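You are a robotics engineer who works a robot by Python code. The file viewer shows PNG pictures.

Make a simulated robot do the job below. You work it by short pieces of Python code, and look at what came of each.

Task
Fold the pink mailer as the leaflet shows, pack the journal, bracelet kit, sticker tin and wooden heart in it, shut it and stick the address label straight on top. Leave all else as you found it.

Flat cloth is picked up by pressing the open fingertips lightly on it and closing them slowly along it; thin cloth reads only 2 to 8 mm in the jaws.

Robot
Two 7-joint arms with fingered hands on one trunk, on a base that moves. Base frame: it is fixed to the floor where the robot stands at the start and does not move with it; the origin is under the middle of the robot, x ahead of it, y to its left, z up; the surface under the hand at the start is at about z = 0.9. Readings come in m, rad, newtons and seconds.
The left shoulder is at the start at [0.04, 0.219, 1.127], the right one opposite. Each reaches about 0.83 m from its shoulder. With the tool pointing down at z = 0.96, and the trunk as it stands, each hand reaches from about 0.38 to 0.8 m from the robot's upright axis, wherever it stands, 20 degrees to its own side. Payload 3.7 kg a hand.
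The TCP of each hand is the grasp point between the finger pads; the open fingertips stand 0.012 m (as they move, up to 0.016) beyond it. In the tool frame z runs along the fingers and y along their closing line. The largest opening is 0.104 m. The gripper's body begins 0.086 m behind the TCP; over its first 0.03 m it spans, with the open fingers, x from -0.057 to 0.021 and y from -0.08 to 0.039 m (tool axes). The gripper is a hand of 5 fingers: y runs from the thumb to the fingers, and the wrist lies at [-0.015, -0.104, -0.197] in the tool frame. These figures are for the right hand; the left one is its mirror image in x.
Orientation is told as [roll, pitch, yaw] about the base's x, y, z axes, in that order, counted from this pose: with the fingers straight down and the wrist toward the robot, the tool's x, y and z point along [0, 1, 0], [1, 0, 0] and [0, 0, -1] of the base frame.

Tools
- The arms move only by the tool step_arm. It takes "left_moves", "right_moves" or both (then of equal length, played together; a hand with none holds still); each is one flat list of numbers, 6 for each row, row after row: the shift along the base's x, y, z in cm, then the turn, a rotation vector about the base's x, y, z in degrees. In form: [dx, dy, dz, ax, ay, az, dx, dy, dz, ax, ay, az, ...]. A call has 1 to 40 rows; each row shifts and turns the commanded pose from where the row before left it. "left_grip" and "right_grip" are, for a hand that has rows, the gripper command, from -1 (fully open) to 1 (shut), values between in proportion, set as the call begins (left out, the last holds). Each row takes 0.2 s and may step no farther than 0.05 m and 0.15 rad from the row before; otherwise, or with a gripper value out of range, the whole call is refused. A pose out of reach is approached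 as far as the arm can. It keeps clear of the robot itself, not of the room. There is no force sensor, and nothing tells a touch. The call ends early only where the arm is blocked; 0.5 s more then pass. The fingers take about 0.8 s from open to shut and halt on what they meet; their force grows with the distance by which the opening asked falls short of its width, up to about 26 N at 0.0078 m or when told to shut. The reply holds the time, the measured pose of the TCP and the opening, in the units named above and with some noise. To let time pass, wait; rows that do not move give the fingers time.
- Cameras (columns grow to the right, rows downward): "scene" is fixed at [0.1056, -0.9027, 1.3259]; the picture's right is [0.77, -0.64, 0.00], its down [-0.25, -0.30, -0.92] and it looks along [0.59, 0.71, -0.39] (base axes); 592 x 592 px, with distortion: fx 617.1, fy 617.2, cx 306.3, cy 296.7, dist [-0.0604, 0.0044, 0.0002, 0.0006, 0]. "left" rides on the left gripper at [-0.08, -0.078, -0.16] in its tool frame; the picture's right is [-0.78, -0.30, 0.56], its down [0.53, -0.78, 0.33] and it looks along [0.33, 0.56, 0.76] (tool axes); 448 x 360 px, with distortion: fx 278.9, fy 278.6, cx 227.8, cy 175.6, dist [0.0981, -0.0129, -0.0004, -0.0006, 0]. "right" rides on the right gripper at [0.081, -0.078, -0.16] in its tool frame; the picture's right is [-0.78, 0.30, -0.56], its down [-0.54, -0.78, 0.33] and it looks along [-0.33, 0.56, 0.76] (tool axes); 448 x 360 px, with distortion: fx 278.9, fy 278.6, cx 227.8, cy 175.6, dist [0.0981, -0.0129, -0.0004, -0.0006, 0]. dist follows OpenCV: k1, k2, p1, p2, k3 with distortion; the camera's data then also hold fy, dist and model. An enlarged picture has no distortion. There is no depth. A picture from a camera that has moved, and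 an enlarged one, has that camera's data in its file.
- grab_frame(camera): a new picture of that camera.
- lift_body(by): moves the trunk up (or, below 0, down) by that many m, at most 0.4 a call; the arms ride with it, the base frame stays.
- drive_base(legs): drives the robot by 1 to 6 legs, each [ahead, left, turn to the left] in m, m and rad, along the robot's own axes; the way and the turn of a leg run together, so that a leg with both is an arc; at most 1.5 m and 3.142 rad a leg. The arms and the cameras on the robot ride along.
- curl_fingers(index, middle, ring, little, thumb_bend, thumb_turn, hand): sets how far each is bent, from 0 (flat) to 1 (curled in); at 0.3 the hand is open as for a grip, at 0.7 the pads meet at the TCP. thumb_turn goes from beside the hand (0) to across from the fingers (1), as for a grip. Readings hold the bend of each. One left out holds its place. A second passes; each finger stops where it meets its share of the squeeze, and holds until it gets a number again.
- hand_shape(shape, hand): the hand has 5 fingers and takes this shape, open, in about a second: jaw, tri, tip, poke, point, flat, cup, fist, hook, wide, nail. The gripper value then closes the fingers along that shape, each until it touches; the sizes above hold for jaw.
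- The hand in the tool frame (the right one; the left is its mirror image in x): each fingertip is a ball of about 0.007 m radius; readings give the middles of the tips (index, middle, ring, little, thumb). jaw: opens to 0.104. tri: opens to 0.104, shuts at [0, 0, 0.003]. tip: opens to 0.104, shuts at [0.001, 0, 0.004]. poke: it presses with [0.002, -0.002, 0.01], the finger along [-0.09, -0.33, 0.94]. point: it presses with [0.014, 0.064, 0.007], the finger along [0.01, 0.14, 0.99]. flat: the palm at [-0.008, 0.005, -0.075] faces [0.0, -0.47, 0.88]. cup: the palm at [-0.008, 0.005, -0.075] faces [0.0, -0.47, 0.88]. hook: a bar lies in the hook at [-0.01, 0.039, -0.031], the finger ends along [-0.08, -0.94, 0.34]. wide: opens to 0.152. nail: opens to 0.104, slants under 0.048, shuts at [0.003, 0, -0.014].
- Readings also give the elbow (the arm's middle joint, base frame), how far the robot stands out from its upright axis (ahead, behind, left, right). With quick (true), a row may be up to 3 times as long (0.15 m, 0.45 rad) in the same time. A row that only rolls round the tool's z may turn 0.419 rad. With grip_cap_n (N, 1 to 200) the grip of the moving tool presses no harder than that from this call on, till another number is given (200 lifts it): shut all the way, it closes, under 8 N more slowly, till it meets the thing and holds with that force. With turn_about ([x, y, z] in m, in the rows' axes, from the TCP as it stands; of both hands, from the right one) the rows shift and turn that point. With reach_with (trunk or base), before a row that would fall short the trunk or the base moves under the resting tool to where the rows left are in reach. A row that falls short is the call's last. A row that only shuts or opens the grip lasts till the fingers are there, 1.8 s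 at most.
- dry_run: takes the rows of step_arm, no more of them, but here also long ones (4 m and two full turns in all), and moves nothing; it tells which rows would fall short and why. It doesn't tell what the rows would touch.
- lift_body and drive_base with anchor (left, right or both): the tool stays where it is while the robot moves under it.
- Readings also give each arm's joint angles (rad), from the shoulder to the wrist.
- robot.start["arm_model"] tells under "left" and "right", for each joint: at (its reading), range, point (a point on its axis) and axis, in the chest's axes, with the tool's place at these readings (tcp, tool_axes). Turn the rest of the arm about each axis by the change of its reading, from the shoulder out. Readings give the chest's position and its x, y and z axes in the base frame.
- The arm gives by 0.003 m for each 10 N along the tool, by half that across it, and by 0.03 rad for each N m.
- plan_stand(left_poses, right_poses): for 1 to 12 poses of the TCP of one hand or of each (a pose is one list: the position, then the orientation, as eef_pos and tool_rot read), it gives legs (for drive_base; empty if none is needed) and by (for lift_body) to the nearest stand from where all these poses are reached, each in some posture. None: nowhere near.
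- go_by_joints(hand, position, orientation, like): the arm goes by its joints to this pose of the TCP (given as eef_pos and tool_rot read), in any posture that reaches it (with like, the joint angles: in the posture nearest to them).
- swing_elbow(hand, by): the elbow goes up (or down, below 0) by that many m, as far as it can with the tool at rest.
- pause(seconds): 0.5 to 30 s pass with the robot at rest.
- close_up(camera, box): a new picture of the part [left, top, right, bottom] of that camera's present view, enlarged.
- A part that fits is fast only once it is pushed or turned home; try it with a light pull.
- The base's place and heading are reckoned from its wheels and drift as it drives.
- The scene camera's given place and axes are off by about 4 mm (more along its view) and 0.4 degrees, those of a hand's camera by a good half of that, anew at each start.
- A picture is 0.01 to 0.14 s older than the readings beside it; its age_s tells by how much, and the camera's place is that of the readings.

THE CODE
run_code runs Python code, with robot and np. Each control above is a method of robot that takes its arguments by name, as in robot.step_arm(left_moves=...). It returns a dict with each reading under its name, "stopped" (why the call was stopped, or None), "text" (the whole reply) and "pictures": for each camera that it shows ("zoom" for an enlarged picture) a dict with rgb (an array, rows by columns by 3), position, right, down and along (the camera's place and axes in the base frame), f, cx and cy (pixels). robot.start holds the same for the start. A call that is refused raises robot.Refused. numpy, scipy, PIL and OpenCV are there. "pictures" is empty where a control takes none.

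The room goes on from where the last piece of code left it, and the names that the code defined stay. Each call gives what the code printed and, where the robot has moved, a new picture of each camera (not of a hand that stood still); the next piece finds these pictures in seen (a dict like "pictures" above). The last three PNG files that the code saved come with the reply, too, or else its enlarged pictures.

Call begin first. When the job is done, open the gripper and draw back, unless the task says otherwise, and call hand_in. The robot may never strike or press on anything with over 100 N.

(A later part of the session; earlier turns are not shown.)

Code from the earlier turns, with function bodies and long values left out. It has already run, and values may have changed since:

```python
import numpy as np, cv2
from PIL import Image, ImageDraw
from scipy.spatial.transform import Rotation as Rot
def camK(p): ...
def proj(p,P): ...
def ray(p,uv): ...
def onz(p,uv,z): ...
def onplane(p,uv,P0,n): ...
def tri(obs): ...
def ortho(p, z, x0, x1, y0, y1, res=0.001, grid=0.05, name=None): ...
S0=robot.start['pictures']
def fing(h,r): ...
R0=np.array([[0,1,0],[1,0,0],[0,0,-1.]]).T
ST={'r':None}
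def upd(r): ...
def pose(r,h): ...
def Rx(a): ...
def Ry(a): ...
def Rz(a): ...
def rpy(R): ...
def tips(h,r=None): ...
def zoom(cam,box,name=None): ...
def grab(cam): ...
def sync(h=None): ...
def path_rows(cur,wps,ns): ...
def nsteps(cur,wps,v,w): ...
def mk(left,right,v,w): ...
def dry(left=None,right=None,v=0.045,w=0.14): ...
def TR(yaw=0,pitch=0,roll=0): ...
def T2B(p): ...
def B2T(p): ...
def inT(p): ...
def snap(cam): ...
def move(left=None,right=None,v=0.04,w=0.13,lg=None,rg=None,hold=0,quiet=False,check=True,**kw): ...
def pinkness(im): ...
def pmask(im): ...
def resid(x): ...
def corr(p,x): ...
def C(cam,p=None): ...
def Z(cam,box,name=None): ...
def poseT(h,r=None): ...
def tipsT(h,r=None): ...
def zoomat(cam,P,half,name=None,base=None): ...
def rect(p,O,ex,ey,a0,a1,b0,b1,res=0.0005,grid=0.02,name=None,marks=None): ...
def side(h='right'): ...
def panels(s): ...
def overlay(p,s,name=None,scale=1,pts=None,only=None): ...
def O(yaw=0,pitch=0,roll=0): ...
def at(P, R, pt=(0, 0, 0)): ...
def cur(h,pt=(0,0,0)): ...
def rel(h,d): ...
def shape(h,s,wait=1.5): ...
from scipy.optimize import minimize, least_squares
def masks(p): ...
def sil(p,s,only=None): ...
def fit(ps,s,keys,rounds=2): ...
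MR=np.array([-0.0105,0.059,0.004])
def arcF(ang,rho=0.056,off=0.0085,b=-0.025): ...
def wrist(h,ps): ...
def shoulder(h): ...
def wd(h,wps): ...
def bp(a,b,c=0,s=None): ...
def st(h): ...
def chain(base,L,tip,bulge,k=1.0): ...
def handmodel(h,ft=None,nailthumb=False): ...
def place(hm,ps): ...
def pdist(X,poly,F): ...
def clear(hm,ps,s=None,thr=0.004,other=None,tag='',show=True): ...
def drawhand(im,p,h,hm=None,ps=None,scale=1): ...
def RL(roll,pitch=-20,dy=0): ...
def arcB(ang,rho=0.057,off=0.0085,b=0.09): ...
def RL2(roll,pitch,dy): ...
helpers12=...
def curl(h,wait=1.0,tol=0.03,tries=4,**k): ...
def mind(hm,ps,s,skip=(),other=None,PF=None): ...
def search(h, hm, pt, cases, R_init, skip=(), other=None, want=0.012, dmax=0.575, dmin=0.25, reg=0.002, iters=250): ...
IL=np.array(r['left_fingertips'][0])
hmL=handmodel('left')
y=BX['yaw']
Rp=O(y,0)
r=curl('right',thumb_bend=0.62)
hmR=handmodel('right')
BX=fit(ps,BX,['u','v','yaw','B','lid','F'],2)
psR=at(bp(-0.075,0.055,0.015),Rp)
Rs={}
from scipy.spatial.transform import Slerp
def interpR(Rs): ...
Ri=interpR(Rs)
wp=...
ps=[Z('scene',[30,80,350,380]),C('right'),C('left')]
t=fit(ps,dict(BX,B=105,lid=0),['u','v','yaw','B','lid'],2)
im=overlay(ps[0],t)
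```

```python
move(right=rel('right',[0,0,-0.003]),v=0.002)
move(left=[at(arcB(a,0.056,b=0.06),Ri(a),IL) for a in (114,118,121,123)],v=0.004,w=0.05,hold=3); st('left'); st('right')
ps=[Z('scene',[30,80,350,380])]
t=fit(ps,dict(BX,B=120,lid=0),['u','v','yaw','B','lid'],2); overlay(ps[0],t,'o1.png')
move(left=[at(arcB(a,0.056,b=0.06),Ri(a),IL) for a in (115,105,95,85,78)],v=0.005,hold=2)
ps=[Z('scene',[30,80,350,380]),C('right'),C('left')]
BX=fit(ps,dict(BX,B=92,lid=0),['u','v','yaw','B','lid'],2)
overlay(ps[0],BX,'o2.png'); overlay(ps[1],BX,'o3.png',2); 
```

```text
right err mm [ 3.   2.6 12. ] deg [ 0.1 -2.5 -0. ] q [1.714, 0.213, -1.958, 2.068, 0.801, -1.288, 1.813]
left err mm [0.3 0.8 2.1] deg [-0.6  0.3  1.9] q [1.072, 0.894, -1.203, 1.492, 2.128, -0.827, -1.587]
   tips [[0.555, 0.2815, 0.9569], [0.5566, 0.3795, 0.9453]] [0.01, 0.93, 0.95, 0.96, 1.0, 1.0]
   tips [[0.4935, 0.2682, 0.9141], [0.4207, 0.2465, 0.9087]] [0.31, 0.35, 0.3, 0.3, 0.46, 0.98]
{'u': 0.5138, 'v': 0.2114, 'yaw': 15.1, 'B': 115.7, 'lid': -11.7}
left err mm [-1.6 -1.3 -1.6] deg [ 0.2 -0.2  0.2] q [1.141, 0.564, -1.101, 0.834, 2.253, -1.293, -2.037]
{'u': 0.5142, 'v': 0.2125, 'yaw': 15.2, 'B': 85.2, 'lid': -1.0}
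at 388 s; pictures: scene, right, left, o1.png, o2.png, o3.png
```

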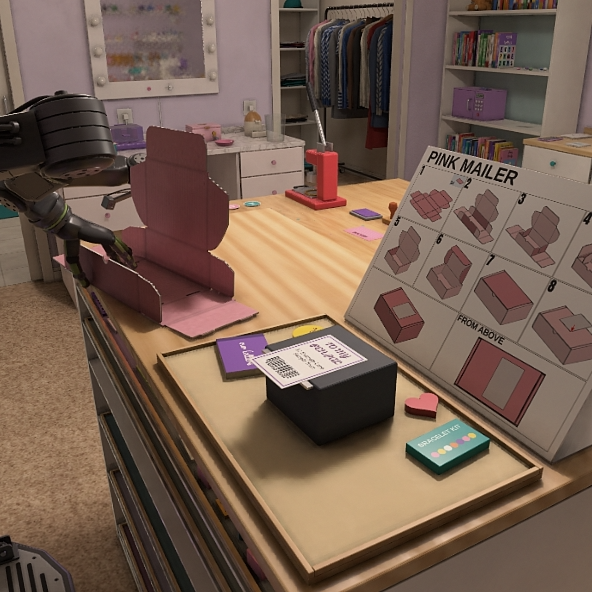

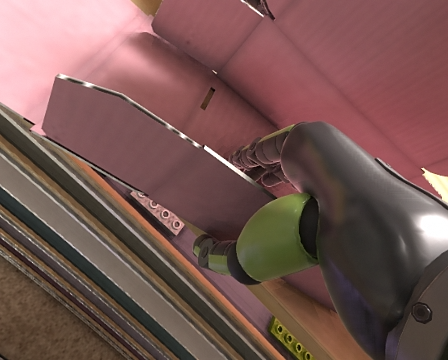

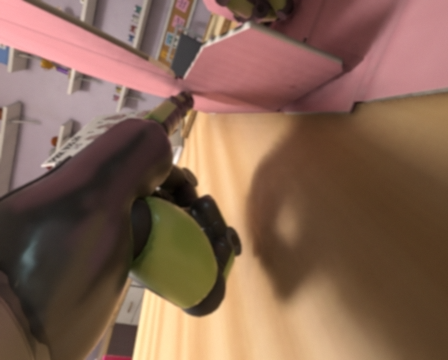

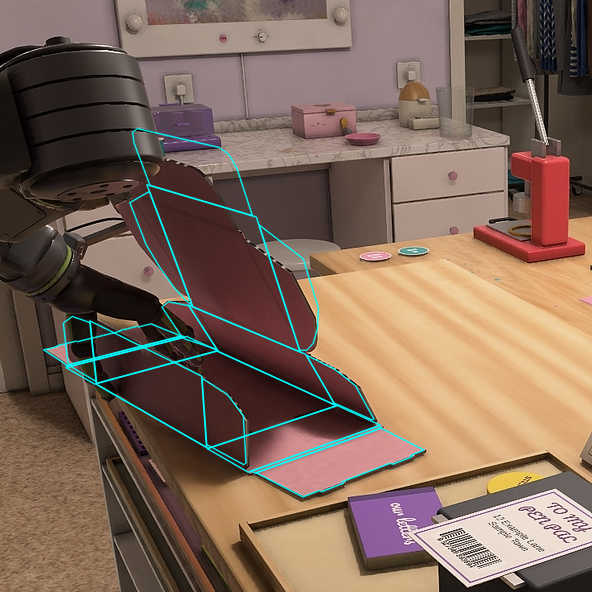

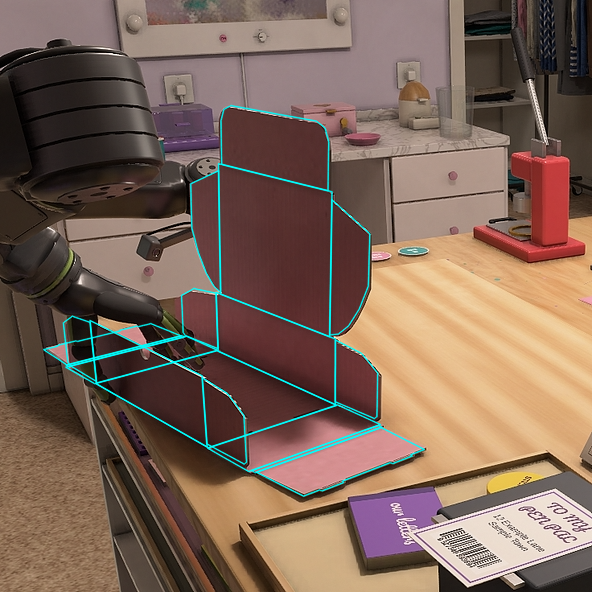

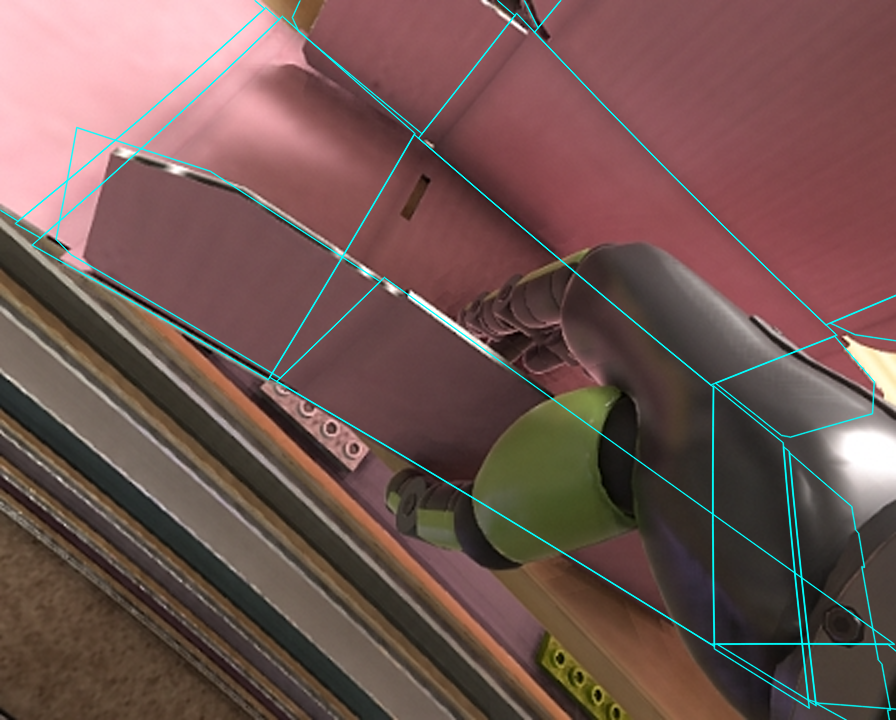

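```python
BX.update(u=0.514,v=0.209,yaw=15.2)
move(left=[at(arcB(a,0.056,b=0.06),Ri(a),IL) for a in (85,95,105,115,120,124,127,130)],v=0.005,w=0.05,hold=3); st('left'); st('right')
ps=[Z('scene',[30,80,350,380])]
overlay(ps[0],dict(BX,B=123,lid=2),'o1.png')
move(left=[at(arcB(a,0.056,b=0.06),Ri(a),IL) for a in (120,110,100,90,80)],v=0.005,hold=1)
move(left=[at(arcB(72,0.058,b=0.12)+[0,0,0.006],Rz(5)@Ri(80),IL),at(bp(0.10,0.21,0.08),Rz(15)@Ri(80),IL)],v=0.012)
move(right=rel('right',[-0.003,0,0.03]),v=0.005)
move(right=at(bp(-0.08,0.0,0.12),O(15,0)),v=0.015)
ps=[Z('scene',[30,80,350,380]),C('right'),C('left')]
BX=fit(ps,dict(BX,B=91,lid=0),['u','v','yaw','B','lid'],2)
overlay(ps[0],BX,'o2.png'); overlay(ps[1],BX,'o3.png',2); 
```

```text
left err mm [-0.4 -0.7 -2.3] deg [ 0.1 -0.2  0. ] q [1.056, 0.895, -1.196, 1.508, 2.117, -0.84, -1.606]
   tips [[0.5393, 0.2738, 0.9592], [0.5503, 0.3765, 0.9377]] [0.0, 0.93, 0.95, 0.96, 1.0, 1.0]
   tips [[0.4935, 0.2674, 0.9103], [0.4191, 0.2457, 0.9088]] [0.31, 0.31, 0.3, 0.3, 0.6, 0.98]
left err mm [-2.9 -2.5 -1.5] deg [ 0.1 -0.4  0.3] q [1.145, 0.576, -1.119, 0.857, 2.281, -1.285, -2.04]
left err mm [-2.  -2.8 -0.3] deg [ 0.1 -0.2 -0.2] q [0.998, 1.019, -1.019, 1.157, 2.389, -1.194, -1.981]
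right err mm [1.6 2.1 1.9] deg [-0.4 -0.2  0. ] q [1.756, 0.232, -1.906, 2.079, 0.911, -1.292, 1.758]
right err mm [-0.   0.5  1.6] deg [-0.6 -0.2 -0.1] q [1.95, 0.466, -1.785, 2.201, 1.159, -1.302, 1.578]
{'u': 0.5114, 'v': 0.2051, 'yaw': 15.8, 'B': 93.7, 'lid': 0.2}
at 405 s; pictures: scene, right, left, o1.png, o2.png, o3.png
```

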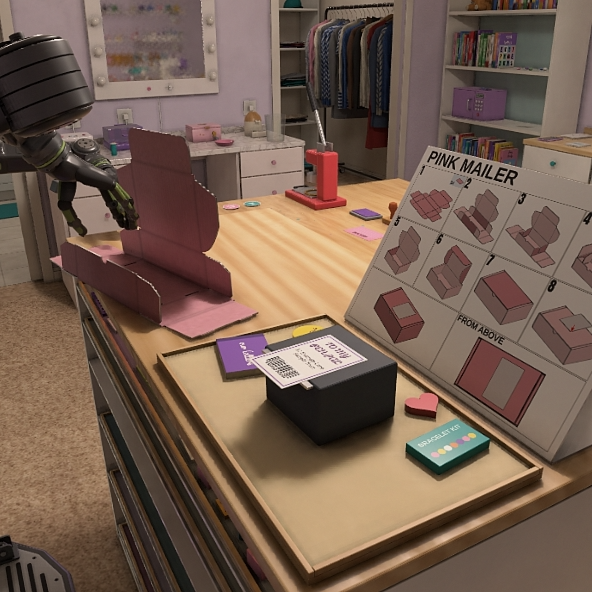

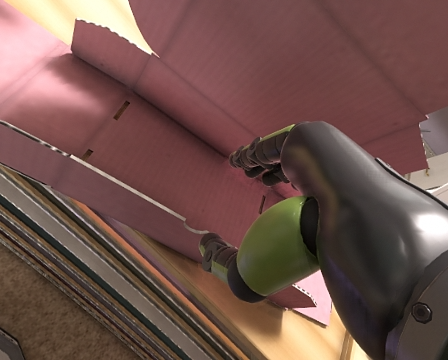

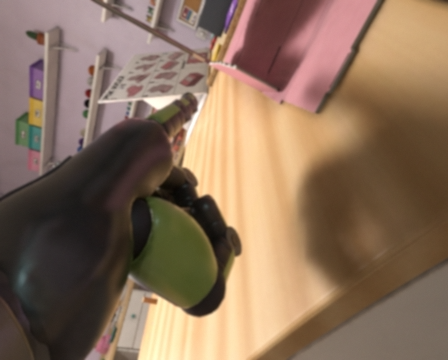

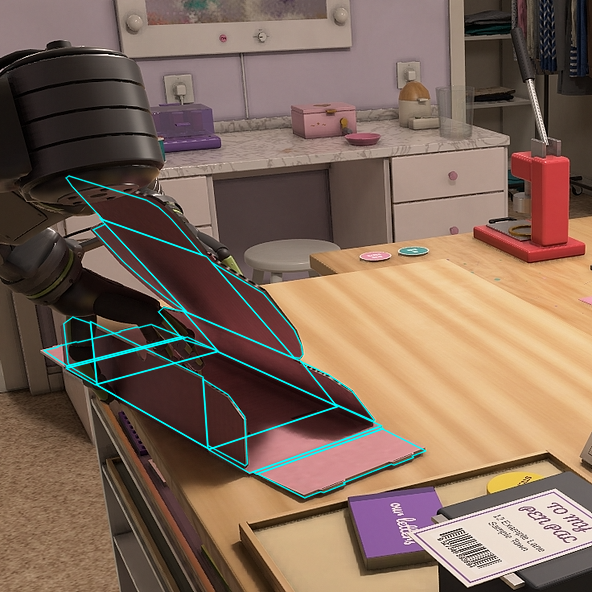

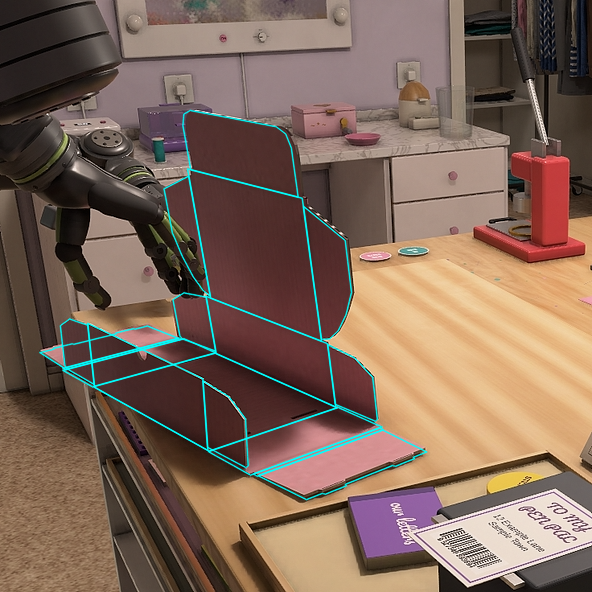

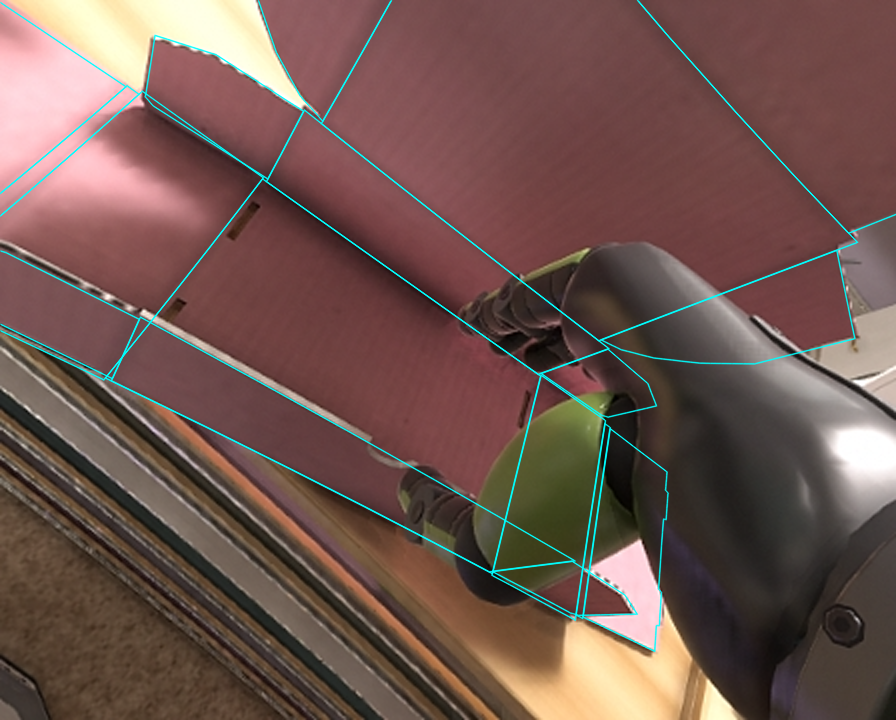

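```python
helpers13 = r'''
from scipy.spatial.transform import Slerp
def interpR(Rs):
    ks=sorted(Rs); sl=Slerp(ks,Rot.from_matrix(np.array([Rs[k] for k in ks])))
    return lambda a: sl(float(np.clip(a,ks[0],ks[-1]))).as_matrix()
def earpt(name,e,rho=0.05,z=0.034,off=0.0085,s=None):
    s=s or BX; k=1 if name[2]=='L' else -1; sg=-1 if name[1]=='F' else 1; A=np.radians(e)
    return bp(sg*(0.072-rho*np.sin(A)+off*np.cos(A)),k*(0.111+rho*np.cos(A)+off*np.sin(A)),z,s)
def topview(p,s,z=0.967,name=None,half=0.2,only=None):
    c=bp(0,0,0,s); Rb=Rz(s['yaw']); res=0.0005
    im=rect(p,[c[0],c[1],z],-Rb[:,1],-Rb[:,0],-half,half,-0.12,0.12,res=res,grid=0.02)
    P,F=panels(s)
    for n,poly in P.items():
        if n[0] in 'FBesim':
            q=(poly-c)@Rb; 
            for i in range(len(q)):
                a,b=q[i],q[(i+1)%len(q)]
                if abs(poly[i][2]-z)<0.008 and abs(poly[(i+1)%len(q)][2]-z)<0.008:
                    cv2.line(im,(int((half-a[1])/res),int((0.12-a[0])/res)),(int((half-b[1])/res),int((0.12-b[0])/res)),(0,255,0),1)
    if name: Image.fromarray(im).save(name)
    return im
'''
open('helpers13.py','w').write(helpers13); exec(helpers13)
BX.update(eBL=3,wL=3)
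y=BX['yaw']; Rp=O(y,0)
move(right=at(bp(-0.07,0.03,0.03),Rp),v=0.012)
move(right=at(bp(-0.07,0.03,0.007),Rp),v=0.004,hold=1); st('right')
hmR=handmodel('right'); psR=pose(ST['r'],'right'); clear(hmR,psR,BX,0.01)
plans={}
for name,init in (('eFL',{-15:-25,20:-35,60:-60,95:-80,128:-100}),('eBL',{-12:-105,20:-105,60:-95,95:-80,128:-65})):
    Rs={}; s0=dict(BX); 
    if name=='eBL': s0['eFL']=92
    for e,yw in init.items():
        s=dict(s0); s[name]=max(e,0)
        Rs[e]=search('left',hmL,IL,[(earpt(name,e,z=0.04),s)],O(y+yw,-8),skip=[('indexT',name),('index2',name)],other=(hmR,psR),want=0.008)
        w=at(earpt(name,e,z=0.04),Rs[e],IL); clear(hmL,w,s,0.005,other=(hmR,psR),tag='  %s %d'%(name,e)); wd('left',w)
    plans[name]=interpR(Rs)
```

```text
right err mm [2.2 1.4 4.1] deg [-0.5 -0.  -0.4] q [1.766, 0.33, -1.922, 2.14, 0.897, -1.271, 1.728]
right err mm [2.1 1.6 6.9] deg [-0.3 -0.7 -0.4] q [1.714, 0.321, -1.951, 2.129, 0.813, -1.272, 1.756]
   tips [[0.4916, 0.2377, 0.9112], [0.4197, 0.2155, 0.9146]] [0.31, 0.31, 0.3, 0.3, 0.52, 0.99]
 middleT/base:1 indexT/base:1 middleT/table:4 indexT/table:4 ringT/base:5 thumbT/F:6 ringT/table:8
cost 0.07 ypr [ 10. -34.   7.]
  eFL -15 
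  wrist [0.119 0.289 0.973] d 0.250
cost 0.04 ypr [-37. -13. -13.]
  eFL 20 indexT/eFL:2
  wrist [0.263 0.534 1.055] d 0.250
cost 0.00 ypr [-44.  -8.   0.]
  eFL 60 indexT/eFL:1
  wrist [0.301 0.508 1.084] d 0.259
cost 0.00 ypr [-64.  -8.   0.]
  eFL 95 indexT/eFL:0
  wrist [0.387 0.521 1.084] d 0.341
cost 0.00 ypr [-84.  -8.   0.]
  eFL 128 indexT/eFL:-1
  wrist [0.466 0.505 1.084] d 0.411
cost 0.00 ypr [-89.  -8.   0.]
  eBL -12 
  wrist [0.58  0.604 1.084] d 0.545
cost 0.00 ypr [-89.  -8.   0.]
  eBL 20 indexT/eBL:2
  wrist [0.552 0.599 1.084] d 0.518
cost 0.00 ypr [-79.  -8.   0.]
  eBL 60 indexT/eBL:1
  wrist [0.489 0.575 1.084] d 0.451
cost 0.00 ypr [-64.  -8.   0.]
  eBL 95 indexT/eBL:0
  wrist [0.429 0.533 1.084] d 0.383
cost 0.00 ypr [-49.  -8.   0.]
  eBL 128 indexT/eBL:-2
  wrist [0.39  0.482 1.084] d 0.335
at 408 s; pictures: scene, right
```

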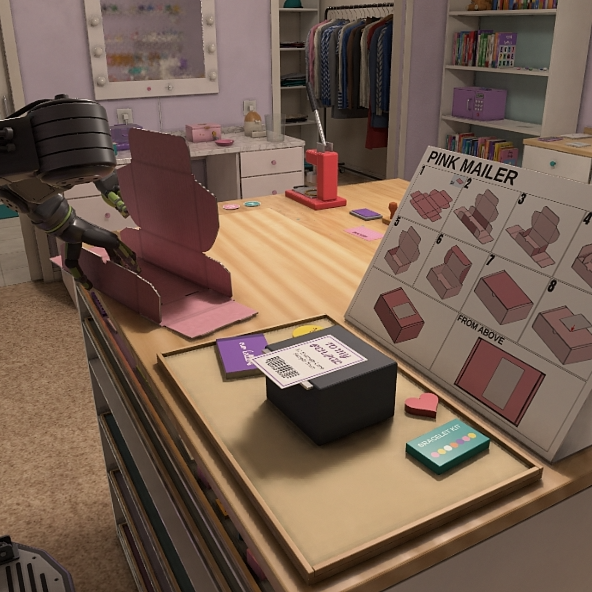

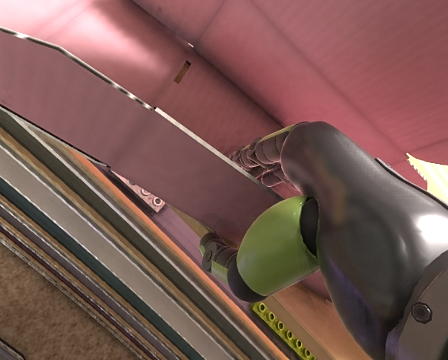

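```python
name='eBL'; Ri=plans[name]
wp=[at(earpt(name,-15,0.09,0.05),Ri(-12),IL),at(earpt(name,-10,0.05,0.04),Ri(-12),IL)]
for w in wp: clear(hmL,w,BX,0.008)
move(left=wp,v=0.012)
move(left=[at(earpt(name,e,0.05,0.04),Ri(e),IL) for e in list(range(0,121,8))+[125]],v=0.005,w=0.06,hold=2); st('left')
topview(C('right'),dict(BX,eBL=125),name='o1.png')
move(left=[at(earpt(name,e,0.05,0.04),Ri(e),IL) for e in (115,100,85,70)],v=0.007,w=0.08)
move(left=at(bp(0.02,0.19,0.07),Ri(70),IL),v=0.012)
topview(C('right'),dict(BX,eBL=92),name='o2.png')
topview(C('left'),dict(BX,eBL=92),name='o3.png')
```

```text
left err mm [-1.3 -0.8 -0.7] deg [ 0.2 -0.4 -0.3] q [1.227, 0.848, -1.255, 1.108, 2.119, -1.363, -1.445]
left err mm [-3.  -2.1  0.3] deg [ 0.1 -0.1 -0.2] q [1.176, 1.175, -1.431, 2.114, 1.26, -0.674, 0.087]
   tips [[0.5119, 0.3018, 0.9386], [0.4503, 0.3773, 0.9435]] [0.03, 0.93, 0.95, 0.96, 1.0, 1.0]
left err mm [-2.1 -0.8 -0.1] deg [ 0.1 -0.2 -0.2] q [1.152, 1.143, -1.319, 1.73, 2.011, -0.932, -0.983]
left err mm [-2.6 -2.9 -1.1] deg [ 0.1 -0.2 -0.2] q [1.152, 1.286, -1.272, 1.759, 2.108, -1.019, -1.073]
at 423 s; pictures: scene, left, o1.png, o2.png, o3.png
```

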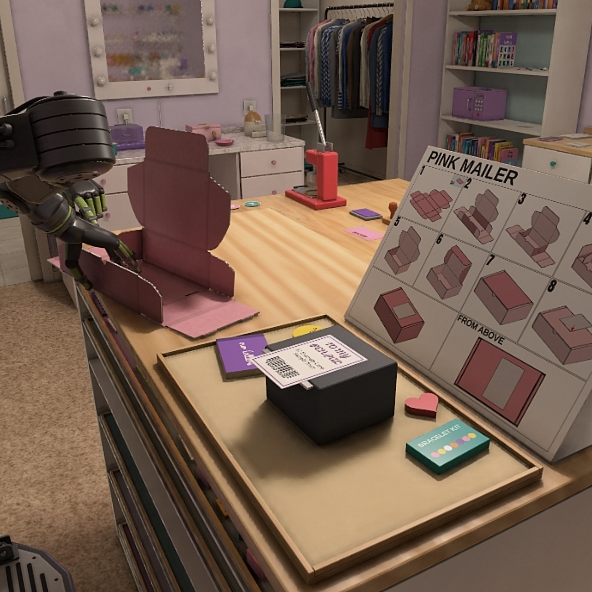

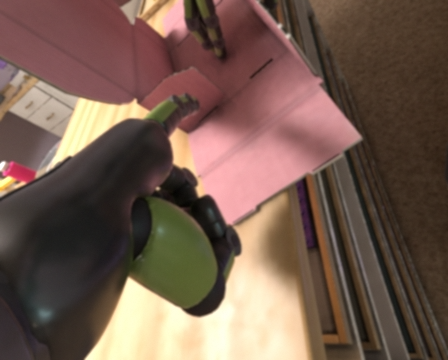

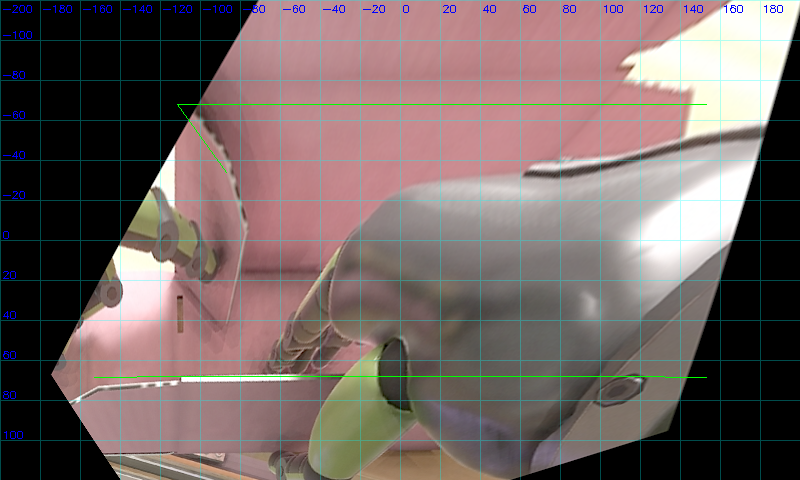

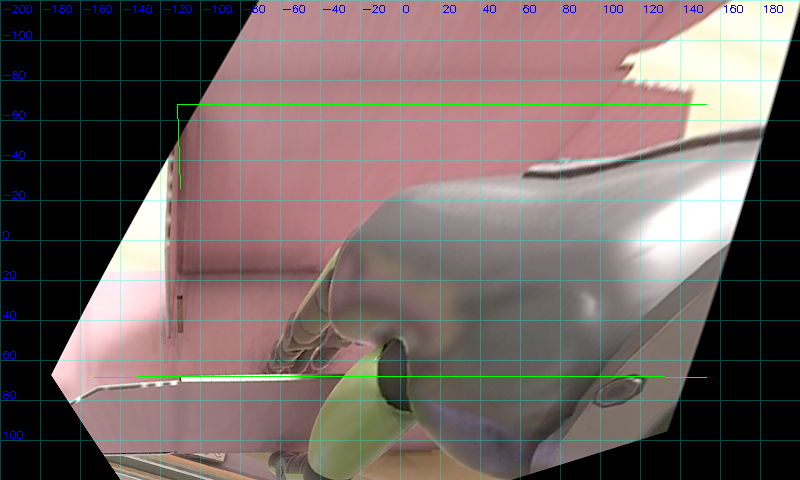

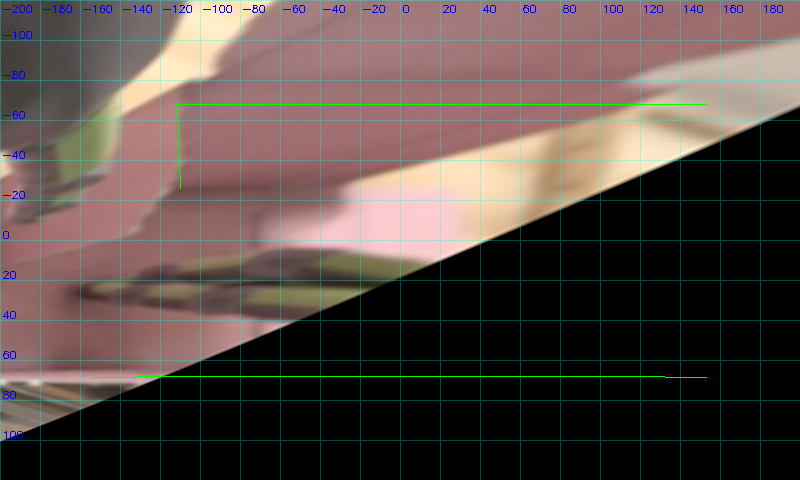

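```python
BX.update(eBL=87,B=84)
name='eFL'; Rs={-15:O(y-70,-8),60:O(y-70,-8),95:O(y-80,-8),130:O(y-95,-8)}; Ri=interpR(Rs)
wp=[at(bp(-0.03,0.215,0.07),Ri(0),IL),at(bp(-0.095,0.20,0.045),Ri(0),IL),at(earpt(name,-12,0.053,0.04),Ri(0),IL)]
for w in wp: clear(hmL,w,BX,0.006,other=(hmR,psR)); wd('left',w)
for e in (0,20,45,70,100,128): clear(hmL,at(earpt(name,e,0.053,0.04),Ri(e),IL),dict(BX,eFL=e),0.005,other=(hmR,psR),tag=str(e))
move(left=wp,v=0.012)
move(left=[at(earpt(name,e,0.052,0.04),Ri(e),IL) for e in list(range(0,129,8))+[130]],v=0.005,w=0.06,hold=2); st('left')
topview(C('right'),dict(BX,eFL=130),name='o1.png')
move(left=[at(earpt(name,e,0.052,0.04),Ri(e),IL) for e in (115,100,85,70)],v=0.007,w=0.08)
move(left=at(bp(-0.02,0.17,0.10),O(y-70,5),IL),v=0.012)
topview(C('right'),dict(BX,eFL=92),name='o2.png')
topview(C('left'),dict(BX,eFL=92),name='o3.png')
```

```text
wrist [0.316 0.599 1.114] d 0.306
 
  wrist [0.258 0.567 1.089] d 0.249
 
  wrist [0.272 0.531 1.084] d 0.244
0 indexT/eFL:2
20 indexT/eFL:2
45 indexT/eFL:1
70 indexT/eFL:1
100 indexT/eFL:0
128 indexT/eFL:-1
left err mm [-3.5 -2.  -2.4] deg [ 0.2 -0.2 -0.4] q [0.962, 1.588, -1.401, 2.466, 1.26, -0.508, -0.054]
left err mm [-3.4 -2.6 -1.4] deg [-0.1 -0.3 -0.3] q [1.134, 1.082, -1.332, 1.897, 1.866, -0.873, -0.806]
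   tips [[0.4593, 0.276, 0.9399], [0.4465, 0.3758, 0.9418]] [0.0, 0.93, 0.95, 0.96, 1.0, 1.0]
left err mm [-3.9  0.1 -1.2] deg [-0.  -0.3 -0.4] q [1.058, 1.386, -1.374, 2.222, 1.487, -0.609, -0.262]
left err mm [-2.7 -2.6 -0.7] deg [ 0.3 -0.1 -0.1] q [1.285, 1.379, -1.206, 2.25, 1.628, -1.117, -0.101]
at 440 s; pictures: scene, left, o1.png, o2.png, o3.png
```

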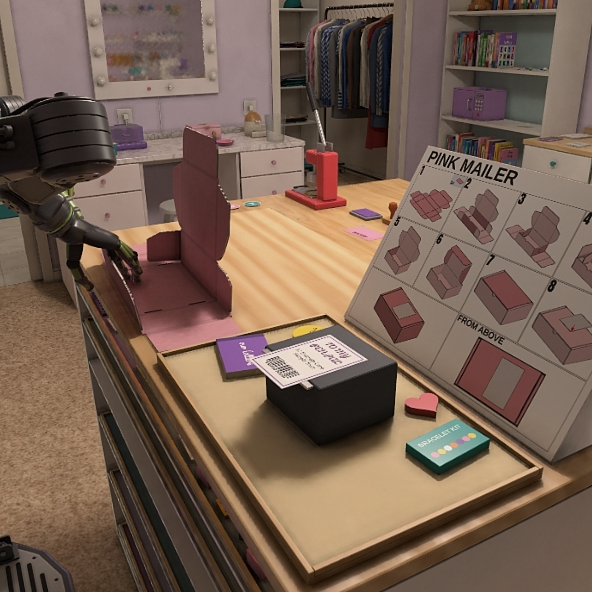

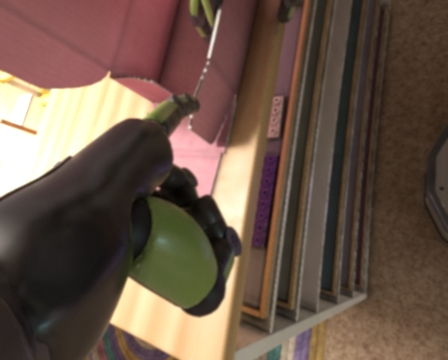

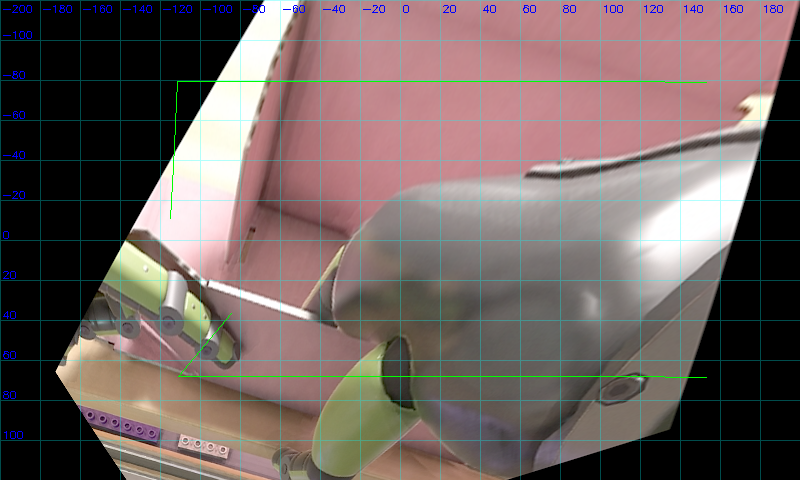

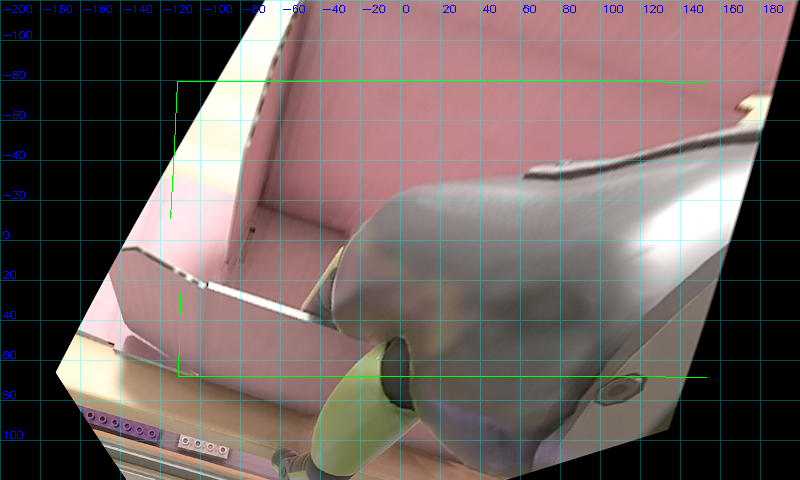

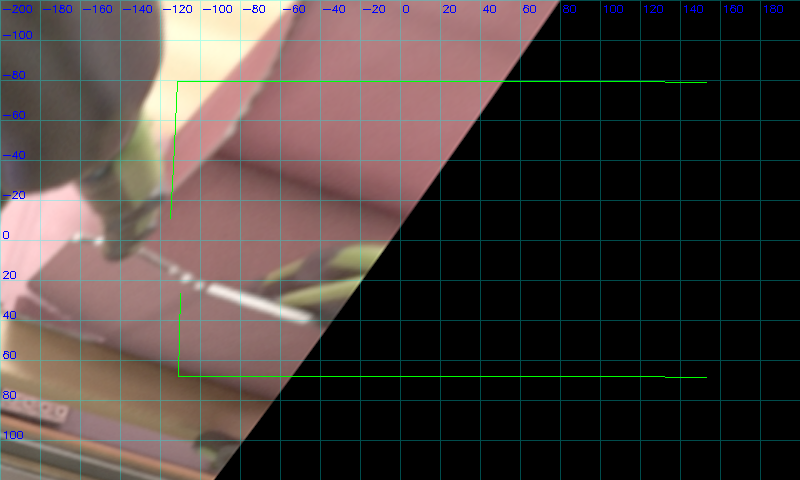

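```python
move(left=at([0.45,0.42,1.05],O(-50,0),IL),v=0.02)
move(right=rel('right',[0,0,0.03]),v=0.006)
move(right=at([0.45,0.14,1.04],O(10,0)),v=0.015)
ps=[Z('scene',[30,80,350,380]),C('right'),C('left')]
BX=fit(ps,dict(BX,u=0.53,v=0.18,yaw=-3,eFL=5,F=92),['u','v','yaw','B','lid'],3)
overlay(ps[0],BX,'o1.png'); overlay(ps[1],BX,'o2.png',2)
a=seen['scene']['rgb'][290:420,130:400]; b=S0['scene']['rgb'][290:420,130:400]; c=grab('scene')['rgb'][290:420,130:400]
Image.fromarray(np.vstack([b,c])).resize((810,780)).save('o3.png')
```

```text
left err mm [-2.5 -1.4 -0.6] deg [ 0.  -0.2 -0.2] q [1.306, 1.578, -1.133, 2.194, 1.841, -1.082, -0.284]
right err mm [1.5 1.5 2. ] deg [-0.4  0.2  0. ] q [1.775, 0.339, -1.913, 2.14, 0.909, -1.264, 1.712]
right err mm [1.8 0.7 1.2] deg [-0.6  0.2 -0.3] q [2.011, 0.607, -1.805, 2.215, 1.22, -1.304, 1.52]
{'u': 0.5369, 'v': 0.1775, 'yaw': -2.6, 'B': 86.5, 'lid': -0.4}
at 445 s; pictures: scene, right, left, o1.png, o2.png, o3.png
```

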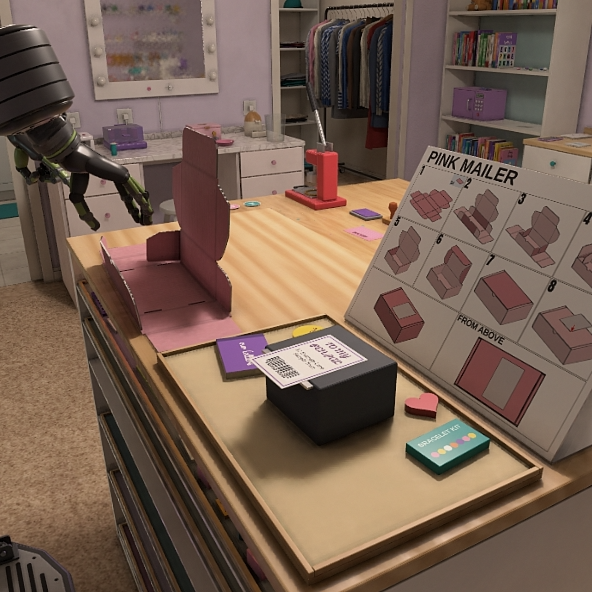

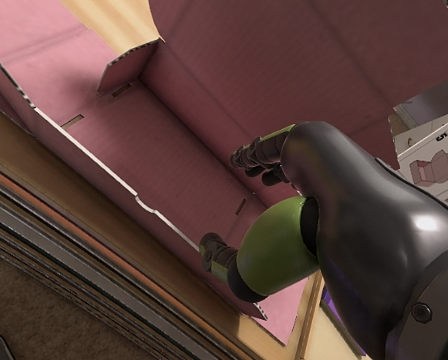

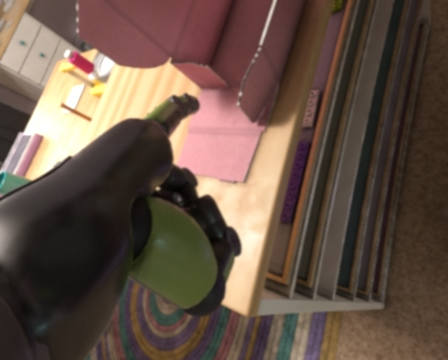

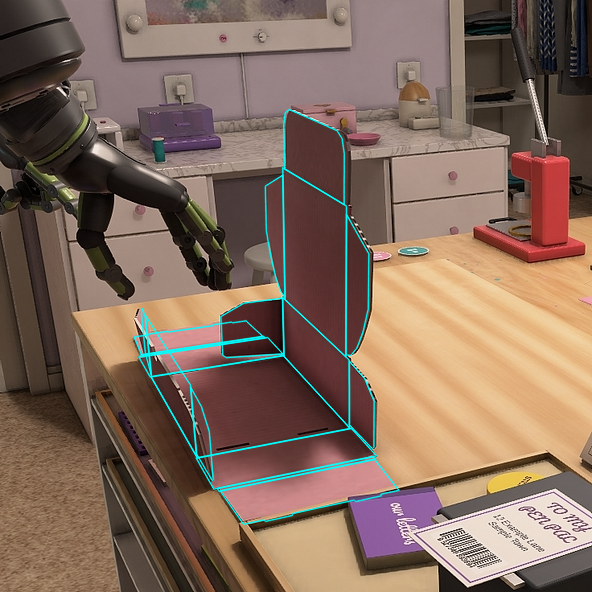

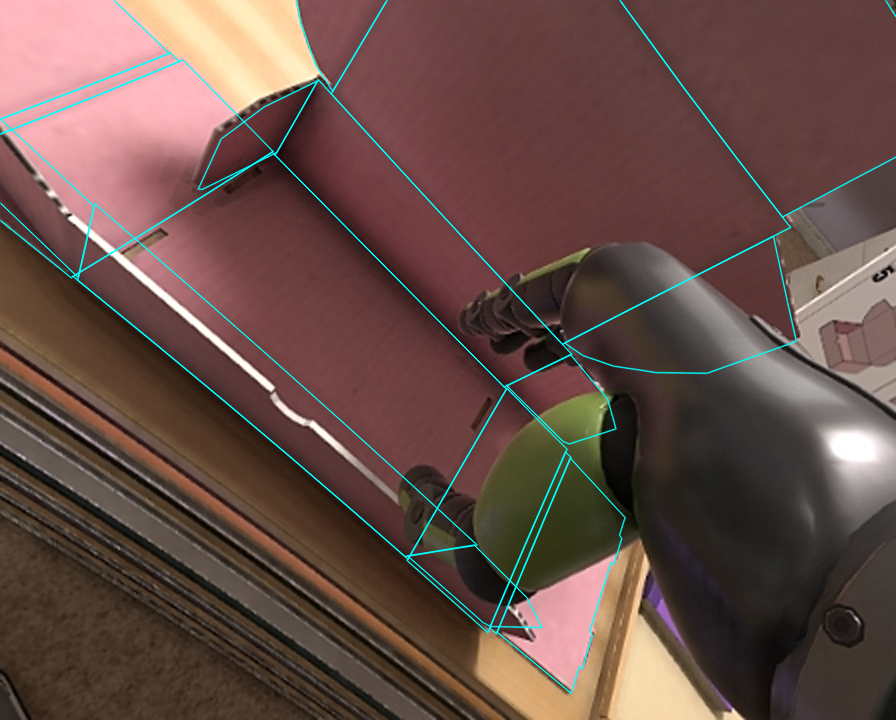

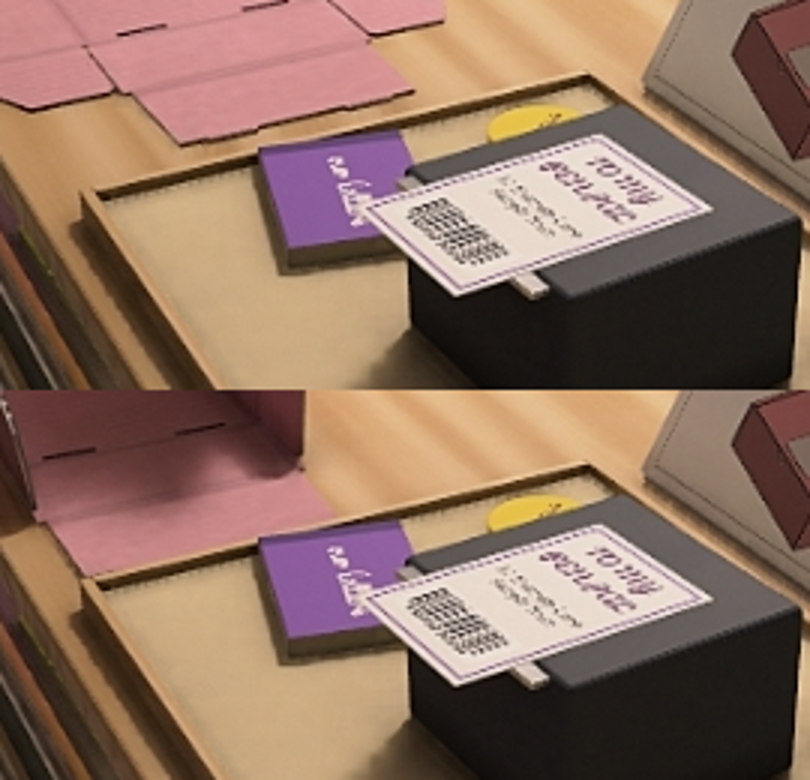

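```python
BX.update(F=82,eBL=85)
y=BX['yaw']
r=shape('right','tri',2)
r=move(right=at(bp(-0.078,0.0,0.10),O(y,0)),rg=0.2,hold=5); print(r['right_fingertips'])
move(right=at(bp(-0.077,0.0,0.044),O(y,0)),v=0.012)
r=move(right=rel('right',[0,0,0]),rg=1,hold=6,grip_cap_n=14); print(r['right_grip_width'],r['right_bend'],r['right_fingertips'])
G0=cur('right')[0]
move(right=at(G0+[0.025,0.05,0.002],O(y+6,0)),v=0.005,w=0.02,hold=2)
r=move(right=rel('right',[0,0,0]),rg=0.2,hold=5,grip_cap_n=200)
move(right=rel('right',[0,0,0.075]),v=0.015)
ps=[Z('scene',[30,80,350,380]),C('right'),C('left')]
BX=fit(ps,dict(BX,u=BX['u']+0.027,v=BX['v']+0.057,yaw=y+5,F=88),['u','v','yaw','B','lid'],3)
overlay(ps[0],BX,'o1.png'); overlay(ps[1],BX,'o2.png',2); topview(ps[1],BX,name='o3.png')
```

```text
right tri [0.31, 0.3, 0.95, 0.96, 0.3, 0.97] [[0.0084, 0.0594, 0.0029], [-0.0088, 0.059, 0.0044], [-0.0247, -0.0066, -0.0546], [-0.0377, -0.0082, -0.0612], [0.0003, -0.0603, 0.0018]]
right err mm [1.3 1.  1.5] deg [-0.2  0.2  0. ] q [1.915, 0.375, -1.836, 2.107, 1.143, -1.433, 1.841]
[[0.009, 0.0275, 0.0044], [-0.009, 0.0273, 0.0049], [-0.0247, -0.0066, -0.0546], [-0.0365, -0.0084, -0.0627], [0.0003, -0.0285, 0.0025]]
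right err mm [-0.2  2.   2.5] deg [-0.2  0.4  0. ] q [1.812, 0.342, -1.929, 2.1, 0.993, -1.398, 1.922]
right err mm [-0.1  1.9  3. ] deg [-0.2  0.2  0. ] q [1.812, 0.342, -1.929, 2.1, 0.993, -1.398, 1.922]
0.0026 [0.7, 0.7, 1.0, 1.0, 0.69, 1.0] [[0.008, 0.0063, 0.004], [-0.0096, 0.0077, 0.0028], [-0.025, -0.0061, -0.0645], [-0.0372, -0.0058, -0.0697], [0.0004, -0.0066, 0.0015]]
right err mm [0.2 0.7 2.3] deg [-0.4  0.3 -0.3] q [1.792, 0.223, -1.904, 1.92, 1.019, -1.316, 1.787]
right err mm [0.2 0.5 2.4] deg [-0.4  0.3 -0.3] q [1.792, 0.225, -1.904, 1.92, 1.019, -1.316, 1.787]
right err mm [0.7 2.  2.4] deg [-0.4  0.3 -0.3] q [1.929, 0.253, -1.787, 1.913, 1.208, -1.375, 1.676]
{'u': 0.5566, 'v': 0.2293, 'yaw': 0.8, 'B': 87.5, 'lid': -2.2}
at 462 s; pictures: scene, right, o1.png, o2.png, o3.png
```

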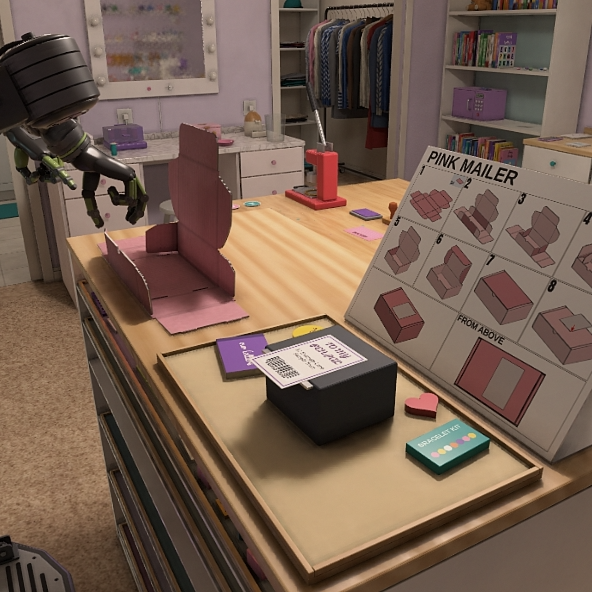

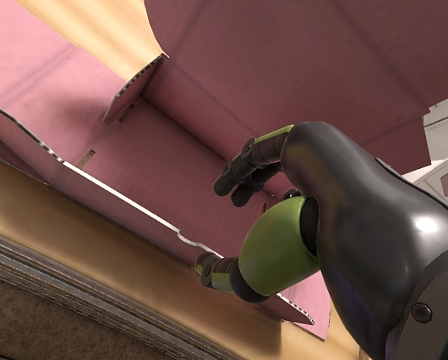

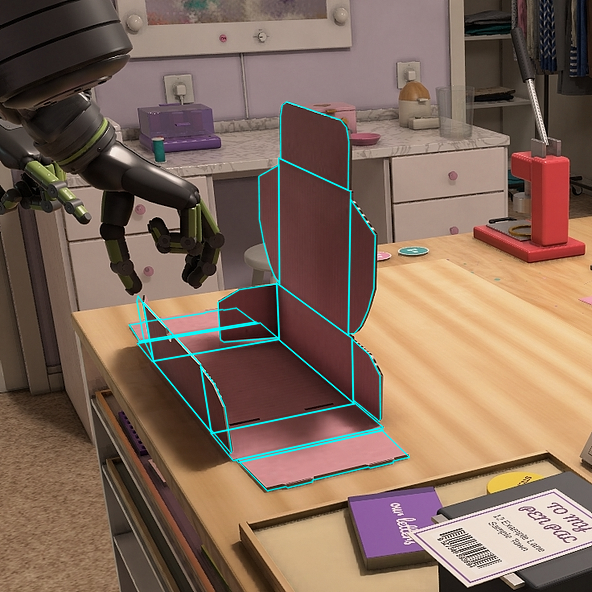

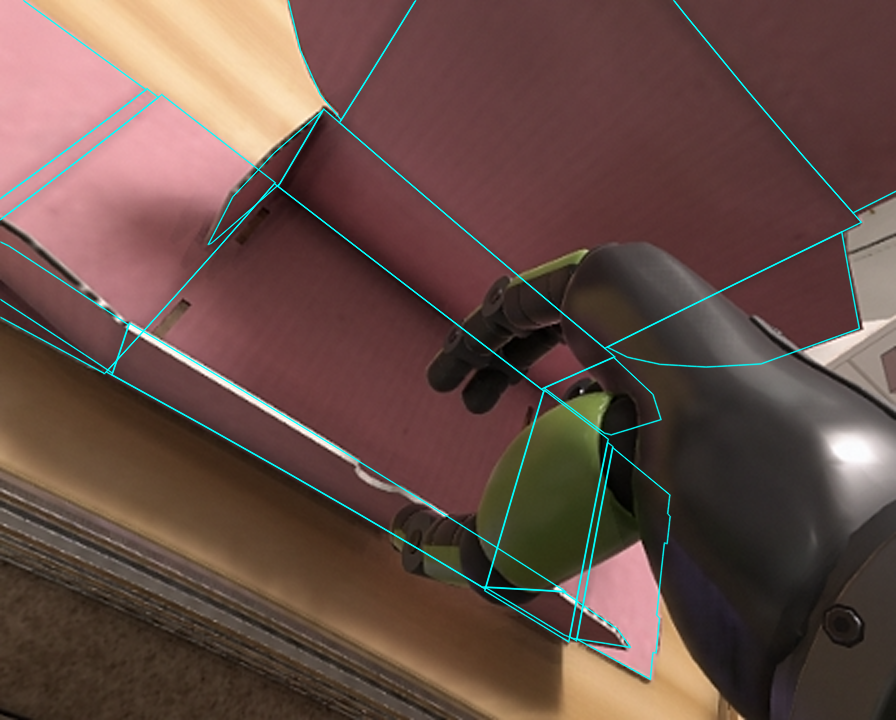

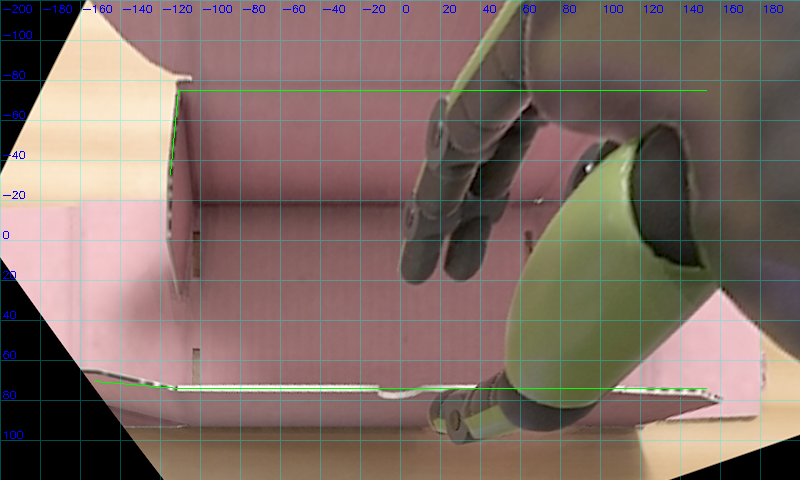

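```python
BX.update(F=88,eFL=12,eBL=85)
y=BX['yaw']
r=shape('right','jaw',2); r=move(right=rel('right',[0,0,0]),rg=-1,hold=4); hmR=handmodel('right')
Rp=O(y,10)
w=at(bp(-0.060,0.025,0.011),Rp,MR); clear(hmR,w,BX,0.01)
move(right=[at(bp(-0.045,0.025,0.10),Rp,MR),at(bp(-0.05,0.025,0.03),Rp,MR),at(bp(-0.061,0.025,0.016),Rp,MR)],v=0.012)
move(right=at(bp(-0.061,0.025,-0.002),Rp,MR),v=0.004,hold=1); st('right')
psR=pose(ST['r'],'right')
name='eFL'; Rs={-15:O(y-60,-5),60:O(y-65,-5),95:O(y-80,-5),130:O(y-95,-5)}; Ri=interpR(Rs)
wp=[at(bp(-0.095,0.19,0.09),Ri(0),IL),at(earpt(name,-8,0.053,0.036),Ri(0),IL)]
for w in wp: clear(hmL,w,BX,0.006,other=(hmR,psR)); wd('left',w)
for e in (12,30,45,70,100,128): clear(hmL,at(earpt(name,e,0.053,0.036),Ri(e),IL),dict(BX,eFL=e),0.005,other=(hmR,psR),tag=str(e))
clear(hmR,psR,dict(BX,eFL=128),0.01)
move(left=wp,v=0.015)
move(left=[at(earpt(name,e,0.053,0.036),Ri(e),IL) for e in range(0,65,8)],v=0.005,w=0.06,hold=2); st('left'); st('right')
topview(C('right'),dict(BX,eFL=64),name='o1.png'); overlay(Z('scene',[30,80,350,380]),dict(BX,eFL=64),'o2.png')
```

```text
right jaw [0.31, 0.3, 0.3, 0.31, 0.33, 0.97] [[0.0062, 0.0562, 0.003], [-0.0108, 0.0585, 0.0035], [-0.0267, 0.0586, -0.0005], [-0.0432, 0.057, -0.0197], [0.0012, -0.0604, 0.0018]]
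right err mm [0.7 1.9 2.2] deg [-0.4  0.3 -0.3] q [1.929, 0.253, -1.787, 1.913, 1.206, -1.375, 1.677]
 index1/F:-5 index2/F:0 indexT/F:1 middleT/base:2 little1/F:2 indexT/base:2 middleT/F:3 ring1/F:4 little2/F:4
right err mm [0.3 1.2 2. ] deg [-0.3 -0.1 -0. ] q [1.77, 0.112, -1.866, 1.864, 1.206, -1.351, 1.82]
right err mm [1.6 2.2 8.8] deg [-0.4 -2.  -0.3] q [1.747, 0.099, -1.888, 1.864, 1.147, -1.351, 1.855]
   tips [[0.497, 0.272, 0.9101], [0.3792, 0.2661, 0.9276]] [0.3, 0.31, 0.3, 0.32, 0.3, 0.97]
 
  wrist [0.376 0.617 1.145] d 0.360
 
  wrist [0.384 0.589 1.091] d 0.362
12 indexT/eFL:-1
30 indexT/eFL:-1
45 indexT/eFL:-1
70 indexT/eFL:0
100 indexT/eFL:0
128 indexT/eFL:1
 index1/F:-6 index2/F:-1 middleT/base:0 little1/F:0 indexT/base:0 ring1/F:2 indexT/F:2 little2/F:3 middleT/table:3
left err mm [-3.3 -0.6 -1.8] deg [ 0.2 -0.5 -0.2] q [1.105, 1.421, -1.367, 2.018, 1.838, -0.737, -0.684]
left err mm [-3.6 -2.  -0.3] deg [-0.  -0.5  0.1] q [1.178, 1.183, -1.356, 1.74, 1.911, -0.873, -0.819]
   tips [[0.5235, 0.3679, 0.9377], [0.4875, 0.4624, 0.9442]] [0.0, 0.93, 0.95, 0.96, 1.0, 1.0]
   tips [[0.4948, 0.2712, 0.9114], [0.3781, 0.2661, 0.9288]] [0.32, 0.3, 0.3, 0.3, 0.3, 0.97]
at 479 s; pictures: scene, right, left, o1.png, o2.png
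```

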